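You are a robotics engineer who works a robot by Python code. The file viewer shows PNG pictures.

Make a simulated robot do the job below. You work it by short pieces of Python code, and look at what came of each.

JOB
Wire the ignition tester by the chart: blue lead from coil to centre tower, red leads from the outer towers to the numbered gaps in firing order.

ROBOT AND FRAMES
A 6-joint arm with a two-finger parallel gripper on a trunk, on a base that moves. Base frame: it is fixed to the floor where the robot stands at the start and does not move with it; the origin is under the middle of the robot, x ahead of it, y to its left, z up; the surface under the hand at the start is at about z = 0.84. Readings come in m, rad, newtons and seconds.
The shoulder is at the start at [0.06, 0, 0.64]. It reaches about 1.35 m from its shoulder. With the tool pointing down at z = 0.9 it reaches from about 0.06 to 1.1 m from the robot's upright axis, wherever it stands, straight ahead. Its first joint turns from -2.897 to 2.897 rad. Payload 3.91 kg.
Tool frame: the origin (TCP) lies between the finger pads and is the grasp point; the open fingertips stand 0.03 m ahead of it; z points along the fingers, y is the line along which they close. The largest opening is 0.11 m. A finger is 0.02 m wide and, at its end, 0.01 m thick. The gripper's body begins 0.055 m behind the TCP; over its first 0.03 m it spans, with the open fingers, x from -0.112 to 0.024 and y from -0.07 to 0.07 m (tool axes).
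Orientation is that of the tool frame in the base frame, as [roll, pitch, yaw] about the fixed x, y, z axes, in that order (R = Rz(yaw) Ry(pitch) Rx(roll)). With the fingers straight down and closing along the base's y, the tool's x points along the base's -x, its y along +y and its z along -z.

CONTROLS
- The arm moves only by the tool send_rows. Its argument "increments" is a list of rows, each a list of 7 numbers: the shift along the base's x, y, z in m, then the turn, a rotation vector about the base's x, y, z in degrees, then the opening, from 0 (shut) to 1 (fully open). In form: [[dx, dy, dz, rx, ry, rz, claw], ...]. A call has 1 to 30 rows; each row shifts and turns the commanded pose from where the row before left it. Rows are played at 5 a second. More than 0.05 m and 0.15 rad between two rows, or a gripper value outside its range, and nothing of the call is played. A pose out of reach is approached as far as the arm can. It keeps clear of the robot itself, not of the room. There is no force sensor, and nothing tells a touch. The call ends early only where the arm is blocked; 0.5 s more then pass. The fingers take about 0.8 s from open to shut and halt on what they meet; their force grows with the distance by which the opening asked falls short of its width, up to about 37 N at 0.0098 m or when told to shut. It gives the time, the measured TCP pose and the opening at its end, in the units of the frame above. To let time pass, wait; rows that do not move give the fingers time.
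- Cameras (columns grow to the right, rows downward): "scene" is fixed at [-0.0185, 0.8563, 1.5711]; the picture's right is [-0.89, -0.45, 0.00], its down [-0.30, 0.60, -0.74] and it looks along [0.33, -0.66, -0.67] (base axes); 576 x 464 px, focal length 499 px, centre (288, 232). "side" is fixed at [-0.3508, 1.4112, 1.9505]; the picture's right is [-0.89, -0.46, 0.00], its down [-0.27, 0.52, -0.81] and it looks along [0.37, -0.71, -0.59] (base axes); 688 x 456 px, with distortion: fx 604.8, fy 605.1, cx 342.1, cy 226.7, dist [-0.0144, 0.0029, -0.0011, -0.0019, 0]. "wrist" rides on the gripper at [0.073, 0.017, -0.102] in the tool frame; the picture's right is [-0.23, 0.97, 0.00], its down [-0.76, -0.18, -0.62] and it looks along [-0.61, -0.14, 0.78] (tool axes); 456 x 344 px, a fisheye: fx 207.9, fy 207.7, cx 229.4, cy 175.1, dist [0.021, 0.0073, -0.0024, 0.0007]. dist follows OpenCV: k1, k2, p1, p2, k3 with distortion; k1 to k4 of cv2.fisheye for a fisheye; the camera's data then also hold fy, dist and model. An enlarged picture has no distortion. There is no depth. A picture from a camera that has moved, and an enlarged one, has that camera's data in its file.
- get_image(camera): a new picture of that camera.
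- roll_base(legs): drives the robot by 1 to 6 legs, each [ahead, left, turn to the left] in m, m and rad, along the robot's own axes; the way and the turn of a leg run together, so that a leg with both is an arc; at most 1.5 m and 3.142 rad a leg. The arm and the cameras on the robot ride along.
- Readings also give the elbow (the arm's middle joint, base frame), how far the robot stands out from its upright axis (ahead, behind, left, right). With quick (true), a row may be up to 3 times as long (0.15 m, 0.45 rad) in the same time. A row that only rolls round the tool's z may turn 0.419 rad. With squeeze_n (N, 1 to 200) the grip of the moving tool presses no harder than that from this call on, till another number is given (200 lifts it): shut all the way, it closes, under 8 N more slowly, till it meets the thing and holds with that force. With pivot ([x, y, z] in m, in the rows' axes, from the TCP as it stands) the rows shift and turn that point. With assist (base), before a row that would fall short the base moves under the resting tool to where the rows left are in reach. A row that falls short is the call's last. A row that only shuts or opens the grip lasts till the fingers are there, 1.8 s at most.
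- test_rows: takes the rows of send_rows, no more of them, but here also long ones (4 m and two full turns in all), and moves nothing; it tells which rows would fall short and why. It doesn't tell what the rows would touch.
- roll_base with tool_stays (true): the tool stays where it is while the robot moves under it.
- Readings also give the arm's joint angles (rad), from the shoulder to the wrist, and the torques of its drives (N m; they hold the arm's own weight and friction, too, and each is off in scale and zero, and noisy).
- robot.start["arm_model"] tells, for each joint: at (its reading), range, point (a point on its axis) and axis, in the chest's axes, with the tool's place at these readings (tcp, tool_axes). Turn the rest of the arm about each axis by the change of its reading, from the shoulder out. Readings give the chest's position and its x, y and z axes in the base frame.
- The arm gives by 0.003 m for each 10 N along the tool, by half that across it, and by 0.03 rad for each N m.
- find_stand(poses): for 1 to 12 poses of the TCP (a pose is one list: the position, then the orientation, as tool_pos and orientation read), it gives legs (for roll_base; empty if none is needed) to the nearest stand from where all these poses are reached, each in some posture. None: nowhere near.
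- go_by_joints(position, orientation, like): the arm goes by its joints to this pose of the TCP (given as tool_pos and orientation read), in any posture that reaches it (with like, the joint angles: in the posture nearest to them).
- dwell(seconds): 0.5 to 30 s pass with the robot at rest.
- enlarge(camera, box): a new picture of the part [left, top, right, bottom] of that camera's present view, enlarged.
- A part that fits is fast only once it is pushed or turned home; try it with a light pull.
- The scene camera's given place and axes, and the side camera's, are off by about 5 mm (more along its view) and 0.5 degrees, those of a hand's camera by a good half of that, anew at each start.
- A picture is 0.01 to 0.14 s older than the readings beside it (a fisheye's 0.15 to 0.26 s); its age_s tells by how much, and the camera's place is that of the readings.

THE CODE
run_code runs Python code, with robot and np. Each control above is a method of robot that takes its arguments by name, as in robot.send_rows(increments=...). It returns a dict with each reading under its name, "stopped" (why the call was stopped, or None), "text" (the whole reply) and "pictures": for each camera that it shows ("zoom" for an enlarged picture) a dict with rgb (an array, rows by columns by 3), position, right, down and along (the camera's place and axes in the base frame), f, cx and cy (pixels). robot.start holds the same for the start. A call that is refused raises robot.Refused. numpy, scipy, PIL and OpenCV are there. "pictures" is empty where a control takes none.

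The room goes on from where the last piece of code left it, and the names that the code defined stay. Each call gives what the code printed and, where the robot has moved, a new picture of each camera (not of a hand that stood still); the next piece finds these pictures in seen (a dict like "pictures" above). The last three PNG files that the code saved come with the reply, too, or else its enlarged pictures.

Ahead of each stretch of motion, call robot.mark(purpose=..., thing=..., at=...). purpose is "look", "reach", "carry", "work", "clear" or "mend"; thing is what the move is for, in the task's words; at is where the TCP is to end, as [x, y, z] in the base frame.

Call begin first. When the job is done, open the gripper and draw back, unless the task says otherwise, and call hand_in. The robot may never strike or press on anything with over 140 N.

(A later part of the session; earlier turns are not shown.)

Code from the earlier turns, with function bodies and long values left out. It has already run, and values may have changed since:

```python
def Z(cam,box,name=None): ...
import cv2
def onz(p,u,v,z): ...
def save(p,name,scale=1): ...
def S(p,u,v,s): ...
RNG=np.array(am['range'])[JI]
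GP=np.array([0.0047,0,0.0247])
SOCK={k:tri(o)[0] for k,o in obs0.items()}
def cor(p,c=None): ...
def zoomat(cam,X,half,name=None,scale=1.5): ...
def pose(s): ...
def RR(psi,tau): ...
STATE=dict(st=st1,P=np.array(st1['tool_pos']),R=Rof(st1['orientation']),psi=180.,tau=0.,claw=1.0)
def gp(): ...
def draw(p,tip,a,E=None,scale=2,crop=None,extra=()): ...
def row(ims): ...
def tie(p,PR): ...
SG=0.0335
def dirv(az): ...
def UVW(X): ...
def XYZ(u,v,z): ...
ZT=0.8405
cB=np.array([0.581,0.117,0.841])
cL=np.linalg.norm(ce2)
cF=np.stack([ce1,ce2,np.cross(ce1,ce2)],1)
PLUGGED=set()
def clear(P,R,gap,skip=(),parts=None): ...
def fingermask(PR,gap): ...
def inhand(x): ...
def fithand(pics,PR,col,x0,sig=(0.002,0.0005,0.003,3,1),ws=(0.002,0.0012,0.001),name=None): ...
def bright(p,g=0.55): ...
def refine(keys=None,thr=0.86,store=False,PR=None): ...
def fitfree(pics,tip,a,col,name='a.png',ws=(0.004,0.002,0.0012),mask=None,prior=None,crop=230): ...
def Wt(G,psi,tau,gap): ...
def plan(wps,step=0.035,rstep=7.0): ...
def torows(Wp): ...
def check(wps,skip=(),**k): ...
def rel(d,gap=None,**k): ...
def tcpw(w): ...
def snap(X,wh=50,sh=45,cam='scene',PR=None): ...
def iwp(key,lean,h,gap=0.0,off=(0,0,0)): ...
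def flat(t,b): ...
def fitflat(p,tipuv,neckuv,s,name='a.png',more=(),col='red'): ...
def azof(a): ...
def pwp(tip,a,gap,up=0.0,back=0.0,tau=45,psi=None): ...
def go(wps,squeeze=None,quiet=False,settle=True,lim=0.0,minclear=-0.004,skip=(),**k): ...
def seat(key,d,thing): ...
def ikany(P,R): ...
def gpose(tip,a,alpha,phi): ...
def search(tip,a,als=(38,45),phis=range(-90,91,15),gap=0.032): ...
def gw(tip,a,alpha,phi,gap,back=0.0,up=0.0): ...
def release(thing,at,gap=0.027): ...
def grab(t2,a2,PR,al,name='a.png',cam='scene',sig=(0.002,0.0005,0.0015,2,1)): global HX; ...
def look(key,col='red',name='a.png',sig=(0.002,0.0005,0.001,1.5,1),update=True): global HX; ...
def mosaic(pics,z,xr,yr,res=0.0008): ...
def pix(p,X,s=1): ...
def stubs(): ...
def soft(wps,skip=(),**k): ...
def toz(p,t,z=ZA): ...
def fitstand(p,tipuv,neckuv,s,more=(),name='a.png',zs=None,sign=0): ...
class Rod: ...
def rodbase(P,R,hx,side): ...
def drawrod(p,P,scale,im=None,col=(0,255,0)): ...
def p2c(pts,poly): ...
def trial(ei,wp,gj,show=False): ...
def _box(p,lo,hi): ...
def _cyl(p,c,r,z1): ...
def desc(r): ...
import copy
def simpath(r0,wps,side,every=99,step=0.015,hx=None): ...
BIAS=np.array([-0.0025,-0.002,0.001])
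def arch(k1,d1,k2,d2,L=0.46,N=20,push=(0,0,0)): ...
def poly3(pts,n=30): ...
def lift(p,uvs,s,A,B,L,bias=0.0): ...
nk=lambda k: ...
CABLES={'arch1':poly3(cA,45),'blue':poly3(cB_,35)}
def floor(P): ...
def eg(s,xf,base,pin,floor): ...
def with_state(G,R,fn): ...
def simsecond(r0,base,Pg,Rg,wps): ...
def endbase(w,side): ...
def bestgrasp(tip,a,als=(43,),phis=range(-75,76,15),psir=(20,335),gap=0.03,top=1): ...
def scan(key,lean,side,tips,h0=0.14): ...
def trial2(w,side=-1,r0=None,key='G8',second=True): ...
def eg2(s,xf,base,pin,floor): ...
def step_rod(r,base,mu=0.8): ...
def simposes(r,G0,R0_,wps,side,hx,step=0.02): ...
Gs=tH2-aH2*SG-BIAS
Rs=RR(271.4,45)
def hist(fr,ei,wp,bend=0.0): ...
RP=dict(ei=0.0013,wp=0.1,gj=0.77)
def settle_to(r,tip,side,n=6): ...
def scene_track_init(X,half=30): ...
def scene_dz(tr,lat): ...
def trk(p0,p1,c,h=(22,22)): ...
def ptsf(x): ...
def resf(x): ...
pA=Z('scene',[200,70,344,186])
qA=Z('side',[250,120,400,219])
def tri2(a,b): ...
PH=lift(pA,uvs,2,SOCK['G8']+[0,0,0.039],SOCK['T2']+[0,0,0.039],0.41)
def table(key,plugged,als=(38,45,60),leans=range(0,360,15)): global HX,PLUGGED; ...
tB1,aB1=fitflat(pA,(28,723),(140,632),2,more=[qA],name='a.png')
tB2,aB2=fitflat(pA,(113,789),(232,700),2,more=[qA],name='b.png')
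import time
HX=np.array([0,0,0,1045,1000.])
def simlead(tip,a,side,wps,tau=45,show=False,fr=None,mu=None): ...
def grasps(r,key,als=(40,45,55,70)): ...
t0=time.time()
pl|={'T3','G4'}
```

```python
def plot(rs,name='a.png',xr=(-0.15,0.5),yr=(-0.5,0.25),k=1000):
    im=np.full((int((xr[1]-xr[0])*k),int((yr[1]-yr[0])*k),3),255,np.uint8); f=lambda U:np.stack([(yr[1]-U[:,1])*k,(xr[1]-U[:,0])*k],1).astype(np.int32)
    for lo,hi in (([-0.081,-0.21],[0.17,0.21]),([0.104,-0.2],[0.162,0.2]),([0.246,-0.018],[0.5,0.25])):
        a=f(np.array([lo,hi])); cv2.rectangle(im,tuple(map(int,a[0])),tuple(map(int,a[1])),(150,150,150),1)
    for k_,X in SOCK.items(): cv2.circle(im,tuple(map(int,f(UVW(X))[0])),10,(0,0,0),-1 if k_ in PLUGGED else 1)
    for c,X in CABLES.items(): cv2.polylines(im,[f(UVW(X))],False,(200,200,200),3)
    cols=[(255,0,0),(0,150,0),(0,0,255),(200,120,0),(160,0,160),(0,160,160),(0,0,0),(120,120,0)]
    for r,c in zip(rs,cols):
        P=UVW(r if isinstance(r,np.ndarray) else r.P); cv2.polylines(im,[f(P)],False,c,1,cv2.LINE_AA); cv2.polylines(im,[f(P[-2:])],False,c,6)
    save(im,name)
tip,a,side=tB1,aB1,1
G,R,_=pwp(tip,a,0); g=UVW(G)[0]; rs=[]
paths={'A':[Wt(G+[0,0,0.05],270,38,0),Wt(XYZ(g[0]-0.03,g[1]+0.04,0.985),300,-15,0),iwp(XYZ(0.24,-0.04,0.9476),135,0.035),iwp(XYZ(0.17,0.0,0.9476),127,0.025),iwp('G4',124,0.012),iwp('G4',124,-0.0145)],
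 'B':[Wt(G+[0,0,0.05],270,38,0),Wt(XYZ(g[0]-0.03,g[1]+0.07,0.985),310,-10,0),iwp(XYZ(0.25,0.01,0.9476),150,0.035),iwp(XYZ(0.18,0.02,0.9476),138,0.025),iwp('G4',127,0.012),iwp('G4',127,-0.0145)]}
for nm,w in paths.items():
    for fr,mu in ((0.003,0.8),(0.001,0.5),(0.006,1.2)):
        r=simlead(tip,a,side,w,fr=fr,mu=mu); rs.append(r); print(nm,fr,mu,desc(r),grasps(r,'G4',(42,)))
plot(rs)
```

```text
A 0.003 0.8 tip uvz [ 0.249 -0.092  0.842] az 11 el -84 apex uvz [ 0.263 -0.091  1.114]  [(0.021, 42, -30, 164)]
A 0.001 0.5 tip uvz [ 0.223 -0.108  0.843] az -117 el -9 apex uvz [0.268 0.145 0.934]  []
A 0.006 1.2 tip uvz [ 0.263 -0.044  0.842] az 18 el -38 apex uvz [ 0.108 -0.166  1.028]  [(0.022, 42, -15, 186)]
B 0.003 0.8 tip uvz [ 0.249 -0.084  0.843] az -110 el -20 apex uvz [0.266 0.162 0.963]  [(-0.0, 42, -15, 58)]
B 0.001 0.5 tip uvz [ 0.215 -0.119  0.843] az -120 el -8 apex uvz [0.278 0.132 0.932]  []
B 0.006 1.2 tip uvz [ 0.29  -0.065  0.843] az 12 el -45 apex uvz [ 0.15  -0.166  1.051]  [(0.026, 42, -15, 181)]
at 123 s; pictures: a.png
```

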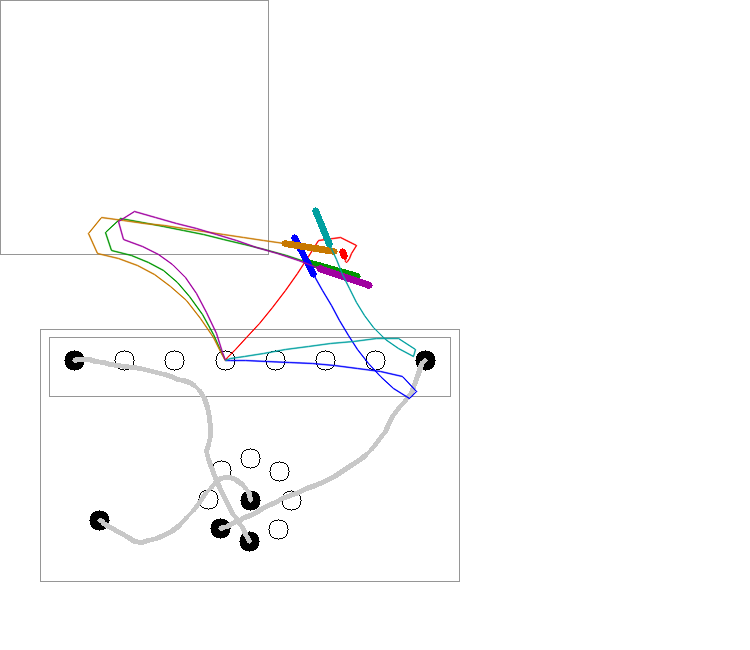

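```python
rs=[]
paths={'C':[Wt(G+[0,0,0.045],270,38,0),Wt(XYZ(g[0]-0.08,g[1]+0.02,0.985),275,-10,0),iwp(XYZ(0.205,-0.05,0.9476),112,0.035),iwp(XYZ(0.16,0.002,0.9476),120,0.025),iwp('G4',122,0.012),iwp('G4',122,-0.0145)]}
for nm,w in paths.items():
    for fr,mu in ((0.003,0.8),(0.001,0.5),(0.006,1.2),(0.001,1.2)):
        r=simlead(tip,a,side,w,fr=fr,mu=mu); rs.append(r); print(nm,fr,mu,desc(r),grasps(r,'G4',(42,)))
tip,a,side=tB2,aB2,-1
G,R,_=pwp(tip,a,0); g=UVW(G)[0]
w=[Wt(G+[0,0,0.045],266,38,0),Wt(XYZ(g[0]-0.05,g[1]+0.02,0.985),280,-10,0),iwp(XYZ(0.205,-0.05,0.9476),115,0.035),iwp(XYZ(0.16,0.002,0.9476),120,0.025),iwp('G4',122,0.012),iwp('G4',122,-0.0145)]
for fr,mu in ((0.003,0.8),(0.001,0.5),(0.006,1.2),(0.001,1.2)):
    r=simlead(tip,a,side,w,fr=fr,mu=mu); rs.append(r); print('inner',fr,mu,desc(r),grasps(r,'G4',(42,)))
plot(rs)
```

```text
C 0.003 0.8 tip uvz [ 0.221 -0.08   0.843] az 16 el -55 apex uvz [ 0.119 -0.156  1.083]  [(0.028, 42, -15, 184)]
C 0.001 0.5 tip uvz [ 0.239 -0.064  0.843] az 13 el -44 apex uvz [ 0.137 -0.163  1.07 ]  [(0.026, 42, -15, 182)]
C 0.006 1.2 tip uvz [ 0.282 -0.073  0.843] az 7 el -42 apex uvz [ 0.132 -0.163  1.046]  [(0.03, 42, 0, 187)]
C 0.001 1.2 tip uvz [ 0.241 -0.09   0.843] az -14 el -52 apex uvz [ 0.046 -0.139  1.022]  [(0.03, 42, 0, 166)]
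inner 0.003 0.8 tip uvz [ 0.321 -0.034  0.843] az 28 el -31 apex uvz [ 0.152 -0.172  1.012]  [(0.018, 42, -15, 196)]
inner 0.001 0.5 tip uvz [ 0.335 -0.016  0.843] az 23 el -16 apex uvz [ 0.126 -0.158  0.955]  [(0.007, 42, -15, 190)]
inner 0.006 1.2 tip uvz [ 0.293 -0.052  0.843] az 26 el -47 apex uvz [ 0.14  -0.171  1.038]  [(0.025, 42, -15, 195)]
inner 0.001 1.2 tip uvz [ 0.326 -0.038  0.842] az 20 el -23 apex uvz [ 0.152 -0.172  1.005]  [(0.012, 42, -15, 188)]
at 123 s; pictures: a.png
```

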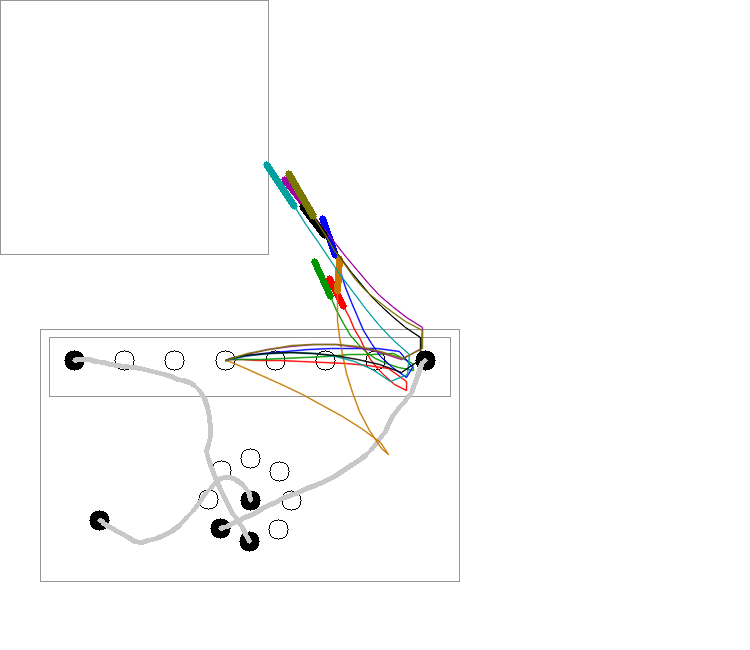

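```python
G0=gp(); L=dirv(140)
w=[Wt(G0+L*0.03+[0,0,0.004],320,-66,0.022),
   Wt(G0+L*0.075+[0,0,0.07],316,-42,0.026),
   Wt(XYZ(-0.075,-0.02,1.15),305,-10,0.028),
   Wt(XYZ(0.07,-0.10,1.17),290,12,0.028),
   Wt(XYZ(0.28,-0.15,1.03),275,36,0.028),
   pwp(tB1,aB1,0.028,up=0.045,back=0.015)]
check(w); soft(w,skip=['T2'])
P_=pwp(tB1,aB1,0.028); print(clear(P_[0]+BIAS-P_[1]@GP,P_[1],0.028)[:3])
```

```text
rows 27 qmin [-0.9  -0.34  1.36 -1.16  1.43 -2.  ] qmax [ 0.34  0.43  2.25  0.73  1.88 -1.24] dq 0.13 ok edge 0.098 maxrow 0.036
   {'finger': (0.0197, 'pT2', 0)}
   cables near: {}
[(0.0007, 'finger', 'table'), (0.039, 'cam', 'table'), (0.0509, 'rail', 'table')]
at 123 s; pictures: none, as the robot has not moved
```

```python
release('red lead',tcpw(w[1]),0.022)
w[0]=Wt(gp()+L*0.03+[0,0,0.004],320,-66,0.022)
robot.mark(purpose='reach',thing='red lead',at=tcpw(pwp(tB1,aB1,0.028)))
go(w)
PR=refine(); wa,sa=snap(tB1-aB1*0.025,PR=PR)
t2,a2=fitfree([wa],tB1,aB1,'red',mask=fingermask(PR,0.028),prior=flat)
save(sa,'b.png')
```

```text
t 130.9 gp [ 0.6384 -0.0465  0.8932] err mm [-2.4 -3.7  0.5] rot [0.09 0.1  0.24] gap 0.0271 tq [-2.02, -34.86, 2.55, -26.44, 0.82, 0.93, -0.07]
holes [] res 0.00 vs reading [ 0. -0.  0.] vs cmd [-2.4 -3.7  0.5] sd [1.1  1.01 1.1 ]
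tip [0.6409 0.0038 0.8469] uvz [ 0.3567 -0.1124  0.8469] az 85.1 el -4.3 e 0.04
at 131 s; pictures: scene, wrist, side, a.png, b.png
```

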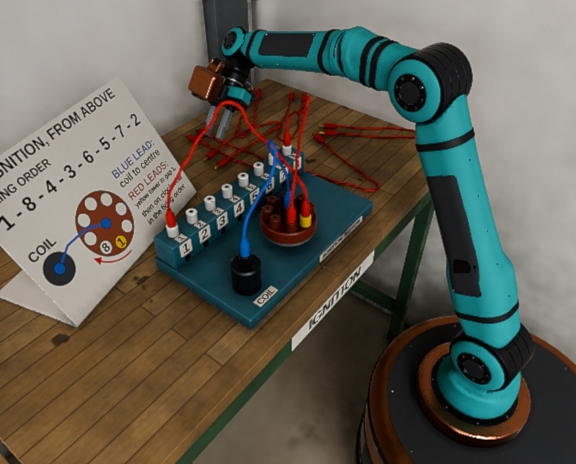

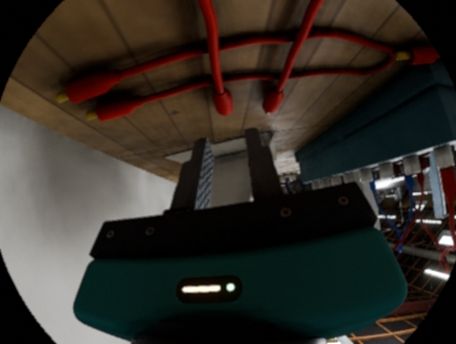

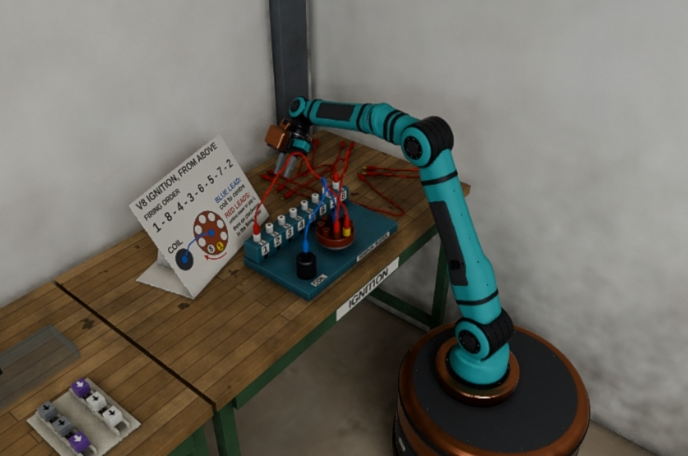

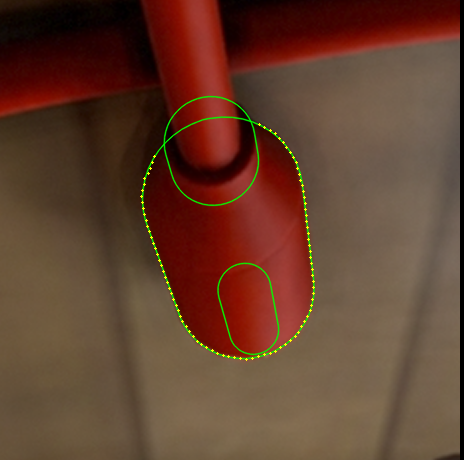

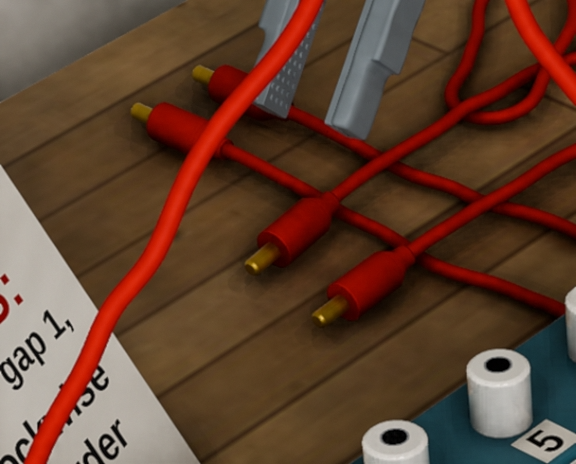

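```python
t3,a3=fitfree([wa,sa],t2,a2,'red',mask=fingermask(PR,0.028),name='b.png')
print(t2-a2*SG,t3-a3*SG)
def grab2(t2,a2,PR,R2=None,gap=None,name='a.png',sig=(0.002,0.0005,0.0015,2,1),step=0.012):
    """last approach with a small turn on the way; R2: wanted true orientation"""
    global HX
    R2=PR[1] if R2 is None else R2; dG=(t2-a2*SG)-(PR[0]+PR[1]@GP); at=R2.T@a2; print('dG',dG,'axis in tool',at)
    Rc=R2@PR[1].T@STATE['R']; g=STATE['claw']*0.11 if gap is None else gap
    go([(gp()+dG*0.6,Rc,g),(gp()+dG,Rc,g)],step=step,quiet=True,settle=False); rel([0,0,0],gap=0.0,settle=False)
    PR=pose(STATE['st']); wa=tie(Z('wrist',[185,95,275,185]),PR)
    HX,e=fithand([wa],PR,'red',[0,0,0,1000+np.degrees(np.arctan2(-at[0],at[2])),1000],sig=sig,name=name); print('HX',(HX[:3]*1000).round(2),(HX[3:]-1000).round(1),'e %.2f'%e)
```

```text
tip [0.6408 0.0036 0.8475] uvz [ 0.3566 -0.1126  0.8475] az 85.3 el -2.7 e 0.11
[ 0.638  -0.0295  0.8494] [ 0.638  -0.0298  0.849 ]
at 131 s; pictures: b.png
```

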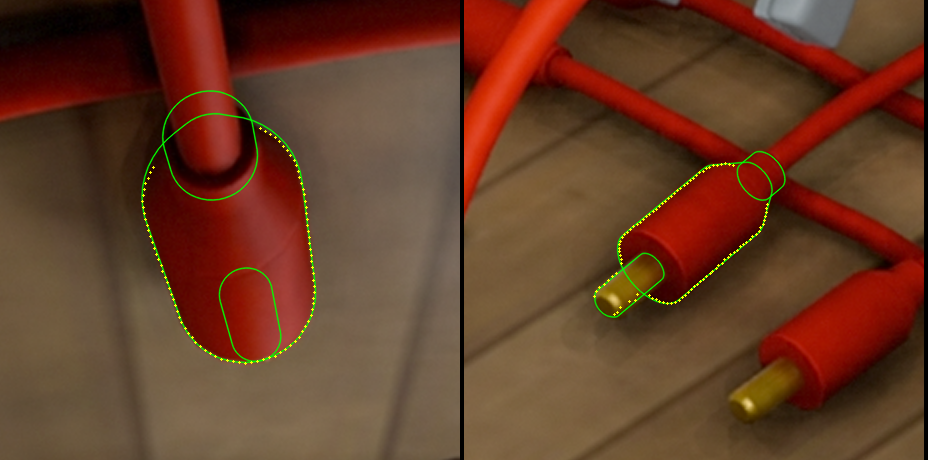

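```python
grab2(t3,a3,PR,RR(265.3,45))
```

```text
dG [-0.0004  0.0167 -0.0442] axis in tool [-0.673  -0.0007  0.7397]
t 132.7 gp [ 0.6395 -0.0292  0.8492] err mm [-0.9 -3.1  0.6] rot [-0.08  0.3  -0.05] gap 0.0152 tq [-1.94, -34.49, 2.25, -25.55, 0.88, 0.77, -0.11]
HX [ 0.09 -0.08 -0.04] [42. -0.] e 0.03
at 133 s; pictures: scene, wrist, side, a.png
```

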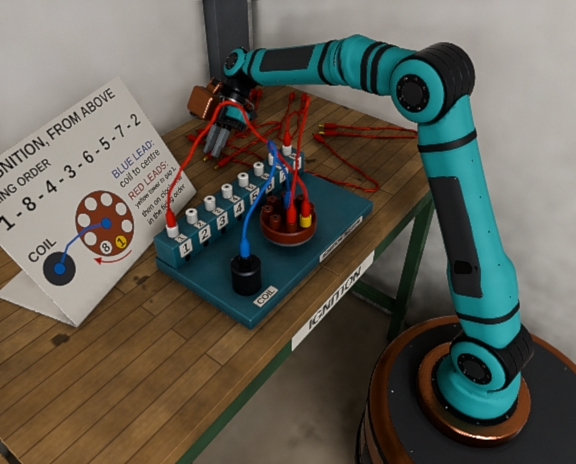

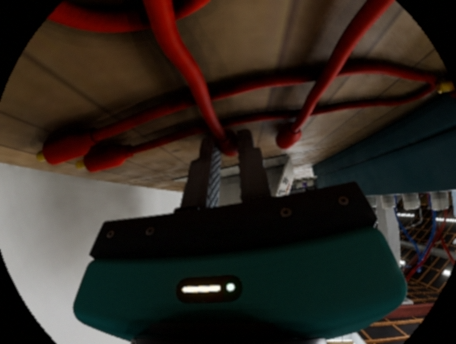

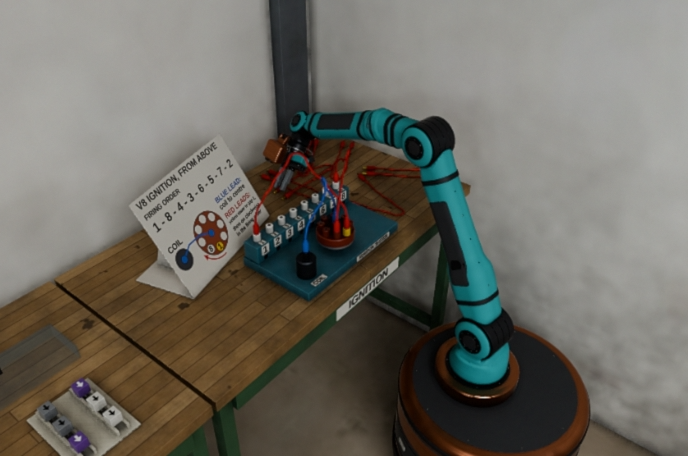

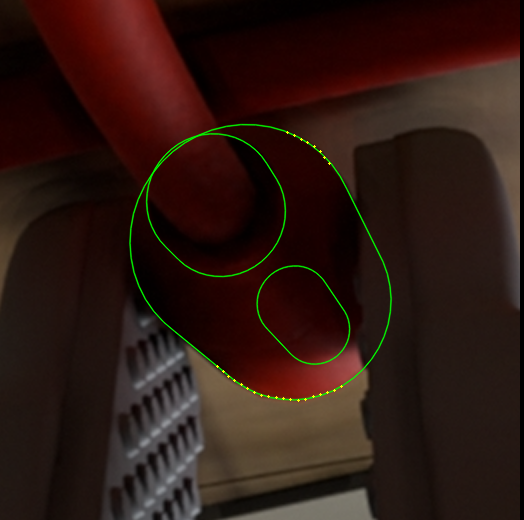

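```python
table('G4',PLUGGED,als=(42,),leans=range(55,85,5))
def simnow(side,wps,fr=None,mu=None,r0=None):
    if r0 is None:
        r=Rod(**RP)
        if fr is not None: r.fr=fr
        step_rod(r,rodbase(STATE['P']+BIAS,STATE['R'],HX,side))
    else: r=copy.deepcopy(r0)
    r.hist=[]
    for P,R in torows(plan(wps,step=0.02,rstep=8))[1]:
        step_rod(r,rodbase(P+BIAS,R,HX,side),**({} if mu is None else {'mu':mu})); r.hist.append(r.P.copy())
    return r
G=gp(); g=UVW(G)[0]; rs=[]; LN=57
w=[Wt(G+[0,0,0.045],265,38,0),Wt(XYZ(g[0]-0.07,g[1]+0.02,0.985),262,-10,0),iwp(XYZ(0.205,-0.04,0.9476),75,0.035),iwp(XYZ(0.16,0.012,0.9476),62,0.022),iwp('G4',LN,0.007)]
check(w,skip=['G4']); soft(w)
for fr,mu in ((0.003,0.8),(0.001,0.5),(0.006,1.2),(0.001,1.2)):
    r=simnow(1,w+[iwp('G4',LN,-0.0145)],fr=fr,mu=mu); rs.append(r); print(fr,mu,desc(r),grasps(r,'G4',(42,)))
plot(rs)
```

```text
G4
   42 55:21f/19X 60:22f/17X 65:15c/21 70:8c/25 75:3c/24
rows 16 qmin [-0.33  0.2   1.39 -0.64  1.47 -1.92] qmax [ 0.31  0.39  1.53  0.68  1.96 -0.72] dq 0.14 ok edge 0.110 maxrow 0.036
   {'finger': (0.0365, 'table', 0), 'copper': (0.0254, 'G2', 15)}
   cables near: {'arch1': (0.003, 'body', 15), 'G1': (0.019, 'body', 15)}
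0.003 0.8 tip uvz [ 0.245 -0.019  0.843] az 18 el -42 apex uvz [ 0.056 -0.142  0.994]  [(0.02, 42, -30, 176)]
0.001 0.5 tip uvz [ 0.244 -0.004  0.871] az 3 el -36 apex uvz [ 0.002 -0.079  0.961] air [(0.024, 42, -15, 171)]
0.006 1.2 tip uvz [ 0.274 -0.048  0.842] az 11 el -33 apex uvz [ 0.087 -0.16   1.002]  [(0.014, 42, -15, 180)]
0.001 1.2 tip uvz [ 0.244 -0.034  0.843] az 15 el -46 apex uvz [ 0.04  -0.131  0.989]  [(0.021, 42, -30, 173)]
at 133 s; pictures: a.png
```

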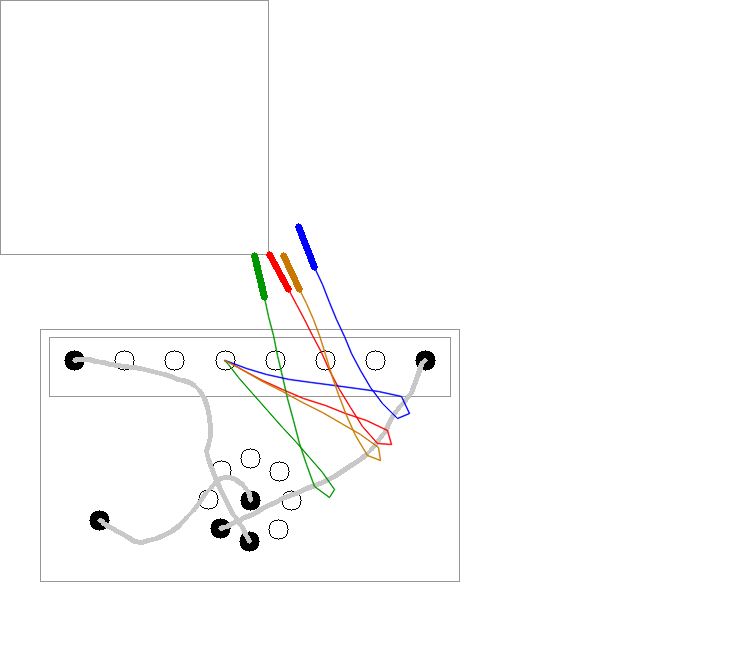

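```python
print(UVW(cB),cF,cL)
rs=[]; LN=59
P2={'late':[Wt(G+[0,0,0.045],267,38,0),Wt(XYZ(g[0]-0.06,g[1]+0.03,0.98),282,-10,0),iwp(XYZ(0.215,-0.02,0.9476),100,0.03),iwp(XYZ(0.16,0.02,0.9476),70,0.02),iwp('G4',LN,0.007)],
 'right':[Wt(G+[-0.005,0,0.045],267,38,0),Wt(XYZ(g[0]-0.10,g[1]-0.01,0.98),275,-10,0),iwp(XYZ(0.2,-0.08,0.9476),85,0.03),iwp(XYZ(0.165,0.0,0.9476),65,0.02),iwp('G4',LN,0.007)]}
for nm,w in P2.items():
    check(w,skip=['G4']); soft(w)
    for fr,mu in ((0.003,0.8),(0.001,0.5),(0.006,1.2)):
        r=simnow(1,w+[iwp('G4',LN,-0.0145)],fr=fr,mu=mu); rs.append(r); print(nm,fr,mu,desc(r),grasps(r,'G4',(42,)))
plot(rs)
```

```text
[[ 0.2765 -0.0125  0.841 ]] [[-0.0825  0.5019  0.861 ]
 [ 0.9966  0.0415  0.0712]
 [ 0.      0.8639 -0.5036]] 0.3055737043799153
rows 20 qmin [-0.35  0.12  1.37 -0.73  1.42 -1.94] qmax [ 0.31  0.4   1.61  0.68  1.95 -0.74] dq 0.12 ok edge 0.108 maxrow 0.035
   {'finger': (0.0351, 'table', 0), 'copper': (0.0197, 'pG1', 16)}
   cables near: {'arch1': (0.001, 'body', 14), 'G1': (0.003, 'copper', 15)}
late 0.003 0.8 tip uvz [0.248 0.006 0.884] az 9 el -27 apex uvz [ 0.017 -0.106  0.97 ] air [(0.021, 42, -30, 166)]
late 0.001 0.5 tip uvz [0.23  0.018 0.891] az 0 el -29 apex uvz [-0.022 -0.048  0.968] air [(0.009, 42, -15, 169)]
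late 0.006 1.2 tip uvz [ 0.272 -0.033  0.843] az 14 el -35 apex uvz [ 0.08  -0.157  0.989]  [(0.019, 42, -15, 183)]
rows 18 qmin [-0.34  0.1   1.42 -0.69  1.43 -1.94] qmax [ 0.31  0.39  1.62  0.68  1.95 -0.74] dq 0.12 ok edge 0.110 maxrow 0.034
   {'finger': (0.0348, 'table', 0), 'copper': (0.0218, 'pG1', 17)}
   cables near: {'arch1': (0.002, 'body', 17), 'G1': (0.017, 'wrist', 17)}
right 0.003 0.8 tip uvz [ 0.243 -0.009  0.843] az 21 el -43 apex uvz [ 0.06  -0.143  0.991]  [(0.015, 42, -45, 169)]
right 0.001 0.5 tip uvz [0.259 0.011 0.843] az 27 el -35 apex uvz [ 0.088 -0.151  0.98 ]  [(0.01, 42, -45, 175)]
right 0.006 1.2 tip uvz [ 0.248 -0.052  0.843] az 13 el -41 apex uvz [ 0.072 -0.156  1.02 ]  [(0.024, 42, -15, 181)]
at 133 s; pictures: a.png
```

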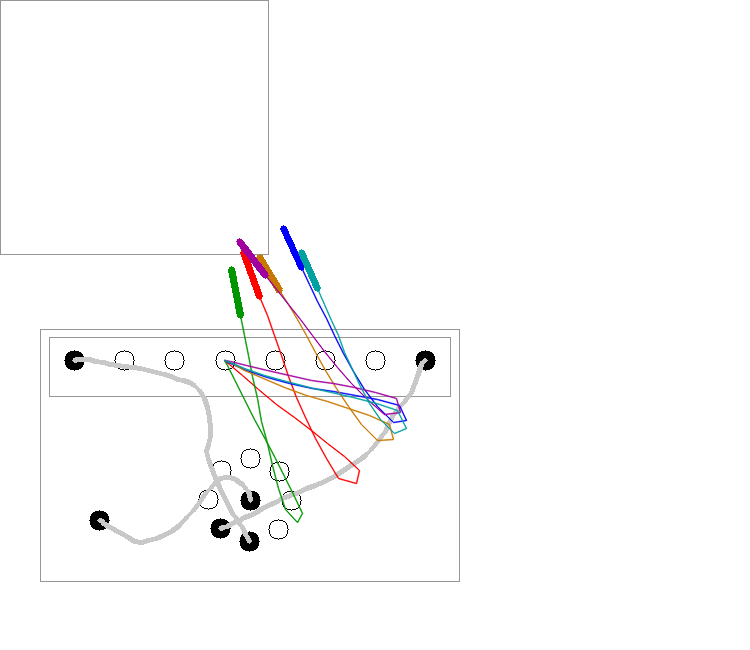

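```python
LN=57
w=[Wt(G+[0,0,0.045],265,38,0),Wt(XYZ(g[0]-0.07,g[1]+0.02,0.985),262,-10,0),iwp(XYZ(0.205,-0.04,0.9476),75,0.033),iwp(XYZ(0.16,0.012,0.9476),61,0.02),iwp('G4',LN,0.007)]
robot.mark(purpose='carry',thing='red lead',at=tcpw(w[-1]))
go(w,skip=['G4'])
PR,d=look('G4')
```

```text
t 137.8 gp [0.4555 0.1785 0.9881] err mm [-1.  -3.1  1.1] rot [-0.32  0.18  0.01] gap 0.015 tq [-1.62, -26.59, 1.66, -26.35, -0.73, 1.25, -0.01]
holes ['T4', 'T5', 'T6', 'T7', 'T8', 'T3'] res 0.16 vs reading [-0.6 -0.1  0.3] vs cmd [-1.6 -3.2  1.4] sd [0.13 0.1  0.32]
in hand [ 0.03 -0.14 -0.1 ] [41.9  0. ] e 0.06
tip-hole mm [ 0.8  -1.39  7.47] axis [-0.005 -0.005 -1.   ]
at 138 s; pictures: scene, wrist, side, a.png
```

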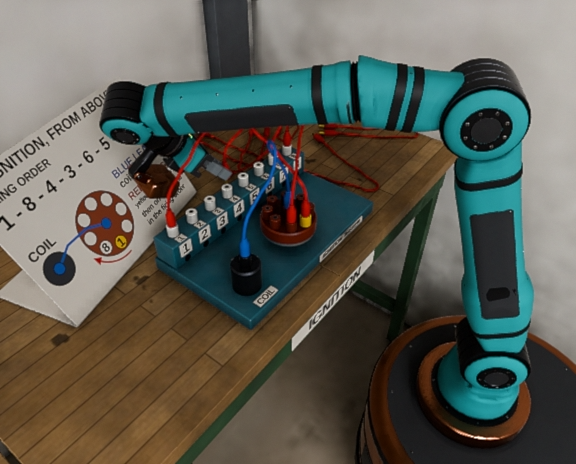

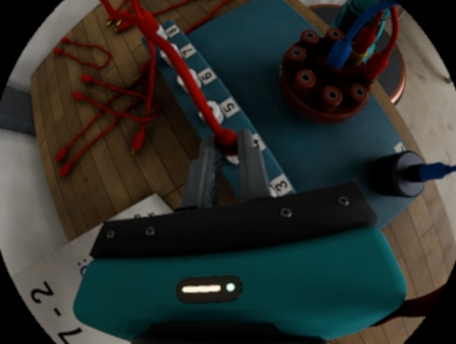

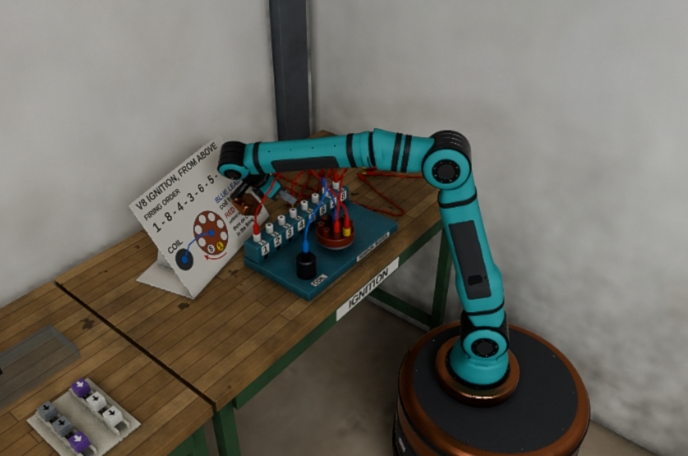

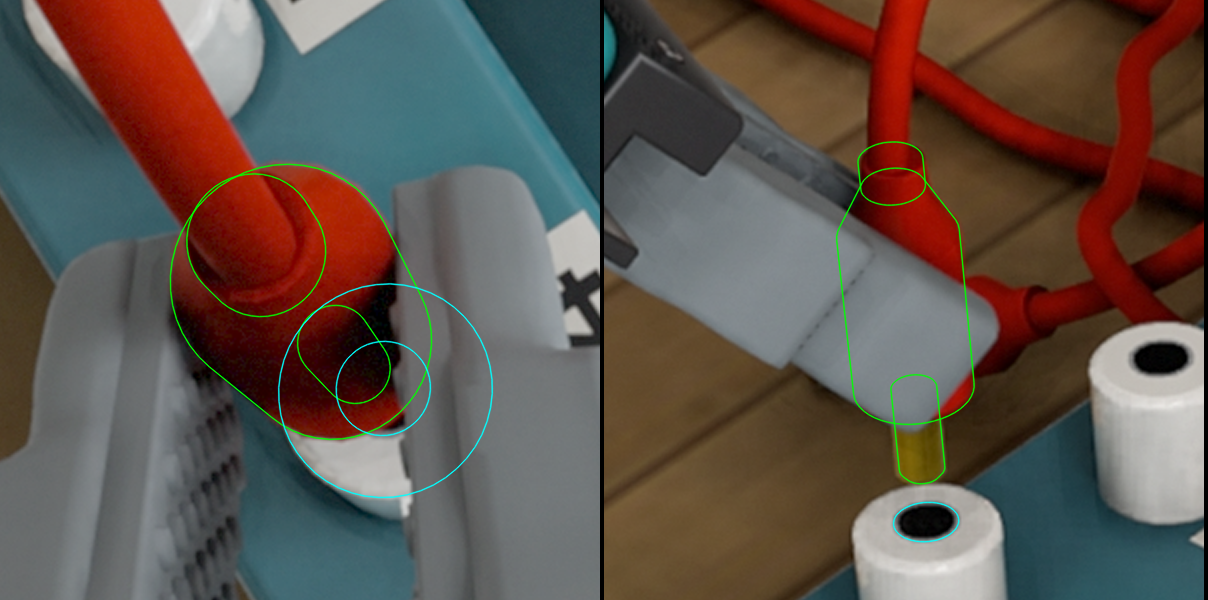

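```python
d=seat('G4',d,'red lead')
PR=refine(); wf=tie(seen['wrist'],PR) if False else tie(robot.get_image(camera='wrist')['pictures']['wrist'],PR)
wz=tie(Z('wrist',[95,85,185,175]),PR); sz=zoomat('scene',XYZ(0.25,-0.04,0.88),48)
save(wz,'a.png',1.5); save(sz,'b.png',1.5); save(wf,'c.png',2)
```

```text
t 139.3 gp [0.4545 0.1804 0.9792] err mm [-1.2 -2.6  5.6] rot [-0.8   0.29  0.11] gap 0.015 tq [-2.59, -20.97, 2.33, -17.66, 1.39, -0.5, 0.06]
holes ['T4', 'T5', 'T6', 'T7', 'T8', 'T3'] res 0.15 vs reading [-1.1  0.1  0.2] vs cmd [-2.3 -2.5  5.8] sd [0.13 0.1  0.31]
tip-hole mm [-0.72  0.4  -1.59] axis [-0.007 -0.014 -1.   ]
NOT ENTERED
holes ['T4', 'T5', 'T6', 'T7', 'T8', 'T3'] res 0.15 vs reading [-1.1  0.1  0.2] vs cmd [-2.3 -2.5  5.8] sd [0.13 0.1  0.31]
at 139 s; pictures: scene, wrist, side, a.png, b.png, c.png
```

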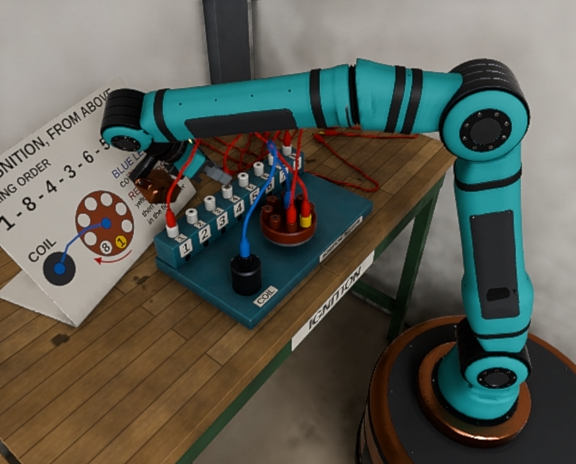

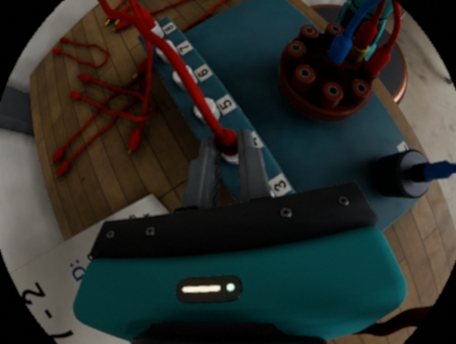

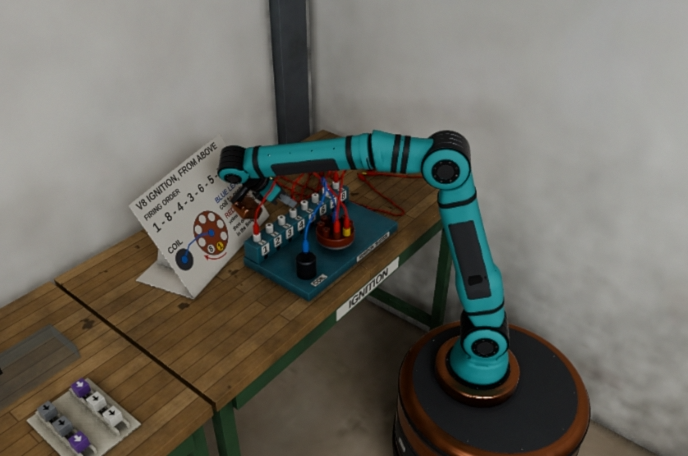

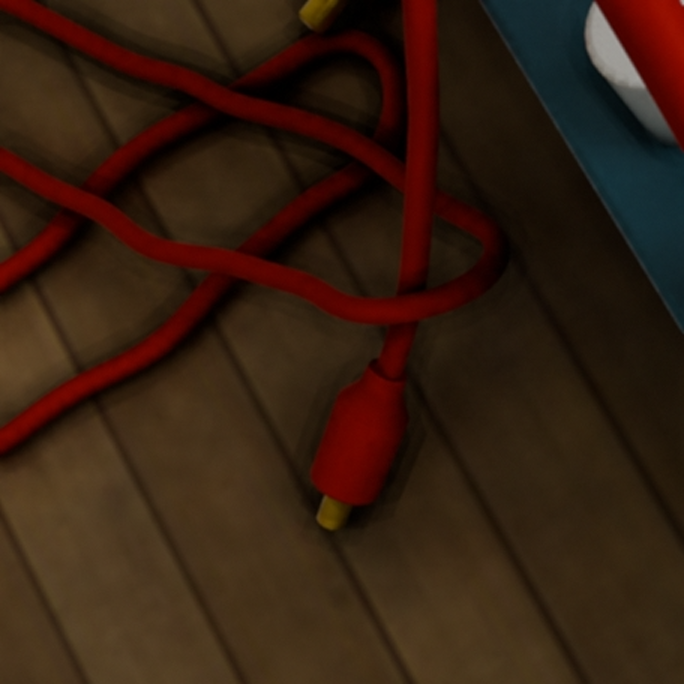

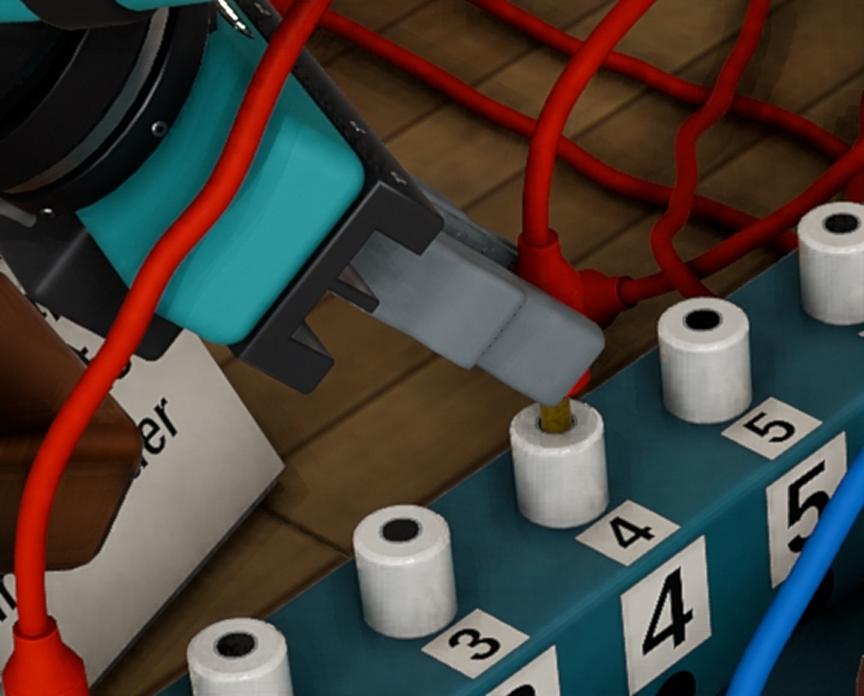

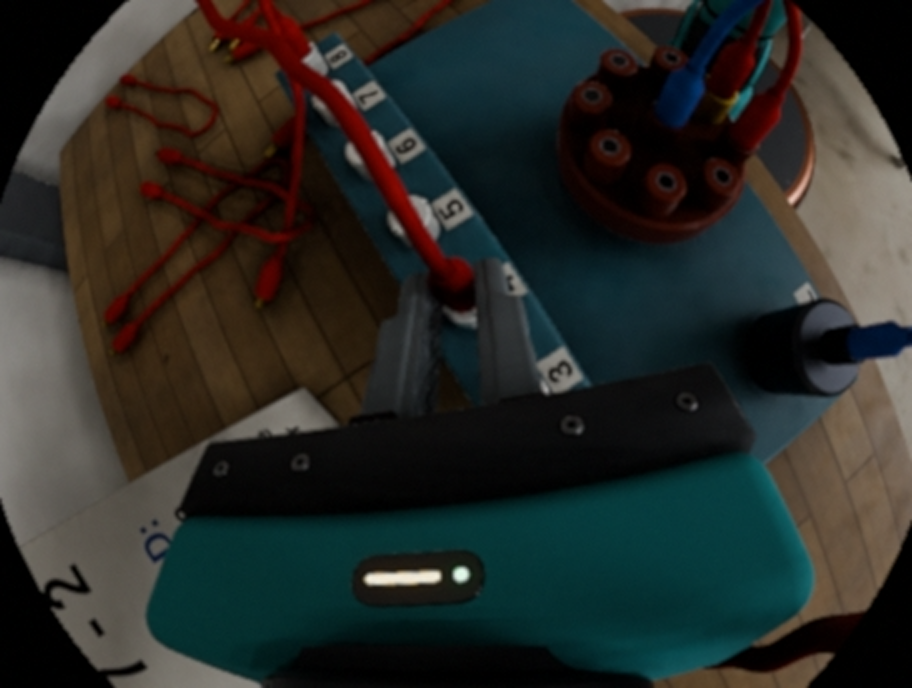

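```python
z1=zoomat('scene',SOCK['G4']+[0,0,0.005],24); z2=zoomat('side',SOCK['G4']+[0,0,0.005],28)
t,a=inhand(HX); T,A=PR[0]+PR[1]@t,PR[1]@a
save(row([draw(bright(z1,.8),T,A,extra=[(SOCK['G4'],0.0046)],crop=260),draw(bright(z2,.8),T,A,extra=[(SOCK['G4'],0.0046)],crop=260)]),'b.png')
print(clear(PR[0],PR[1],0.017,skip=['G4'])[:4])
out=fitstand(wz,(330,528),(390,370),1.5,name='a.png',sign=0) if False else None
t0=onz(*S(cor(wz),330,528,1.5),ZT+0.004); n0=onz(*S(cor(wz),390,370,1.5),ZT+0.018); a0=(t0-n0)/np.linalg.norm(t0-n0)
tF,aF=fitfree([wz],t0,a0,'red',prior=lambda t,b:np.array([(t[2]-(ZT+max(0.003*np.sqrt(1-b[2]**2),0.0084*np.sqrt(1-b[2]**2)+0.0147*b[2])))/0.0007]))
big=tie(Z('wrist',[40,0,200,190]),PR); save(bright(big,0.7),'c.png',2)
```

```text
[(0.0169, 'copper', 'G2'), (0.0328, 'finger', 'G3'), (0.0571, 'body', 'pG1'), (0.0637, 'rail', 'pG1')]
tip [0.5761 0.0354 0.8401] uvz [ 0.2871 -0.0935  0.8401] az 1.6 el -28.1 e 0.11
at 139 s; pictures: b.png, a.png, c.png
```

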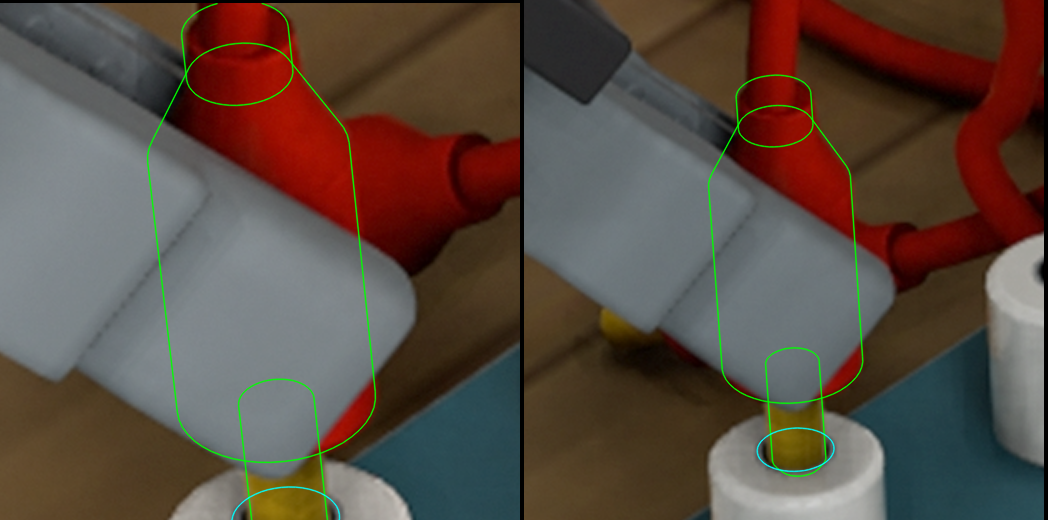

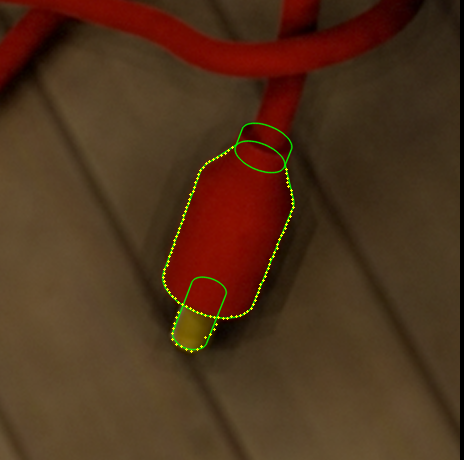

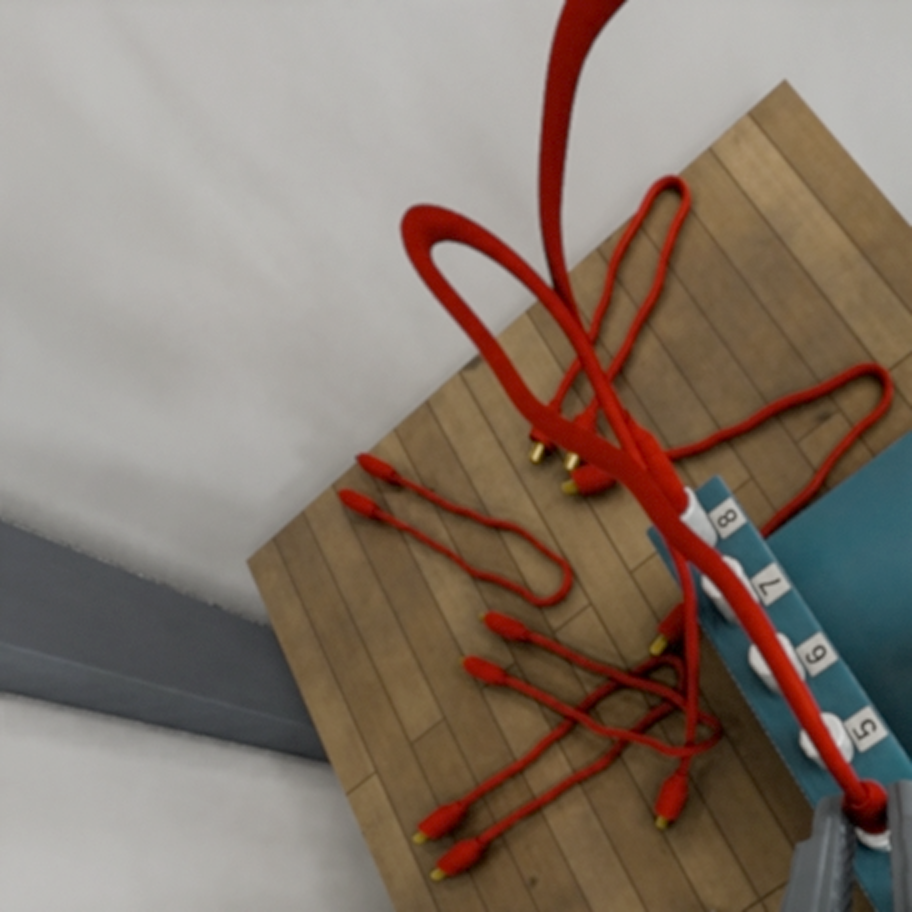

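```python
rB=settle_to(rs[2],tF+[0,0,0.002],1); rB.fr=0.003
save(drawrod(wf,rB.P,2),'b.png')
rs=[]
for (u,v,h) in ((0.25,0.0,0.22),(0.28,0.02,0.25),(0.30,0.0,0.28)):
    w=[iwp('G4',LN,0.02),iwp(XYZ((0.14+u)/2,(0.025+v)/2,0.9476),LN+5,h*0.6),iwp(XYZ(u,v,0.9476),LN+12,h)]
    r=simnow(1,w,r0=rB); print(u,v,h,desc(r)); rs.append(r)
    w2=[iwp(XYZ(u,v+0.01,0.9476),LN+20,0.10),iwp(XYZ(0.18,0.02,0.9476),LN+5,0.03),iwp('G4',LN,0.007),iwp('G4',LN,-0.0145)]
    r=copy.deepcopy(r); simposes(r,w[-1][0],w[-1][1],w2,1,HX); print('    back',desc(r),grasps(r,'G4',(42,))); rs.append(r)
plot(rs)
```

```text
now tip uvz [ 0.287 -0.093  0.843] az -9 el -35 apex uvz [ 0.068 -0.147  0.988] 
0.25 0.0 0.22 tip uvz [ 0.239 -0.058  0.887] az 31 el -76 apex uvz [ 0.194 -0.153  1.136] air
    back tip uvz [ 0.248 -0.02   0.843] az 12 el -43 apex uvz [ 0.05  -0.135  0.984]  [(0.02, 42, -30, 170)]
0.28 0.02 0.25 tip uvz [ 0.265 -0.037  0.914] az 35 el -77 apex uvz [ 0.224 -0.133  1.165] air
    back tip uvz [-0.137  0.012  0.818] az 138 el -35 apex uvz [ 0.062 -0.131  0.943] air [(-0.003, 42, 15, 329)]
0.3 0.0 0.28 tip uvz [ 0.281 -0.055  0.942] az 41 el -78 apex uvz [ 0.246 -0.153  1.193] air
    back tip uvz [-0.136  0.014  0.817] az 136 el -35 apex uvz [ 0.063 -0.13   0.941] air [(-0.003, 42, 15, 327)]
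at 139 s; pictures: b.png, a.png
```

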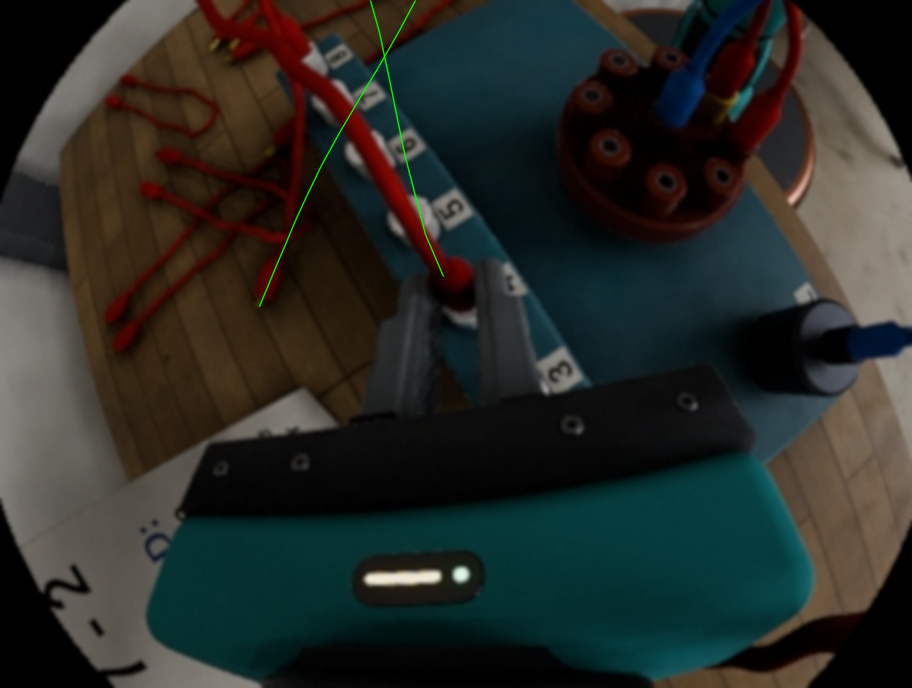

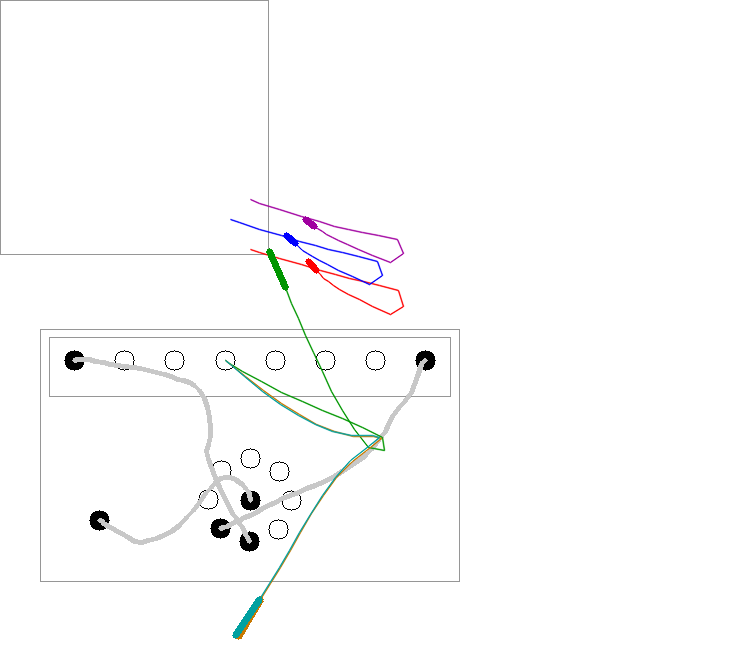

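```python
G=gp()
w=[(G+[0,0,0.02],STATE['R'],0),iwp(XYZ(0.20,0.005,0.9476),LN+6,0.13),iwp(XYZ(0.29,-0.005,0.9476),LN+14,0.245)]
check(w,skip=['G4']); soft(w)
robot.mark(purpose='mend',thing='red lead',at=tcpw(w[-1]))
go(w,skip=['G4'])
sz=zoomat('scene',XYZ(0.28,-0.08,0.92),72); save(sz,'a.png',1.6)
```

```text
rows 9 qmin [-0.33  0.22  0.66 -0.8   2.   -1.43] qmax [-0.24  0.51  1.5  -0.47  2.24 -0.73] dq 0.17 LIMIT! edge 0.086 maxrow 0.033
   {'copper': (0.0316, 'pG1', 0)}
   cables near: {'arch1': (0.002, 'rail', 0)}
Traceback (most recent call last):
  File "code133", line 5, in <module>
    go(w,skip=['G4'])
    ~~^^^^^^^^^^^^^^^
  File "code62", line 12, in go
    if ((Q<RNG[:,0]+lim)|(Q>RNG[:,1]-lim)).any(): raise RuntimeError('joint limit on the path, not sent: %s %s'%(Q.min(0),Q.max(0)))
                                                  ^^^^^^^^^^^^^^^^^^^^^^^^^^^^^^^^^^^^^^^^^^^^^^^^^^^^^^^^^^^^^^^^^^^^^^^^^^^^^^^^^^
RuntimeError: joint limit on the path, not sent: [-0.3336  0.2188  0.6625 -0.8026  1.9964 -1.4315] [-0.2417  0.5058  1.4976 -0.4703  2.2449 -0.7348]
at 139 s; pictures: none, as the robot has not moved
```

```python
print(RNG[4],STATE['st']['joint angles'])
w=[Wt(G+[0,0,0.02],238,-39,0),Wt(XYZ(0.20,0.01,1.10),250,-25,0),Wt(XYZ(0.28,0.01,1.20),262,-15,0)]
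check(w,skip=['G4']); soft(w); r=simnow(1,w,r0=rB); print(desc(r))
```

```text
[-2.0071  2.0071] [-0.335, 0.215, 0.0, 1.553, -0.471, 1.958, -0.707]
rows 8 qmin [-0.33  0.18  0.83 -0.43  1.89 -1.38] qmax [-0.17  0.37  1.51 -0.28  2.01 -0.76] dq 0.15 LIMIT! edge 0.124 maxrow 0.036
   {'copper': (0.0337, 'pG1', 0)}
   cables near: {'arch1': (0.001, 'rail', 2)}
tip uvz [ 0.284 -0.055  0.858] az 34 el -75 apex uvz [ 0.25  -0.159  1.105] air
at 139 s; pictures: none, as the robot has not moved
```

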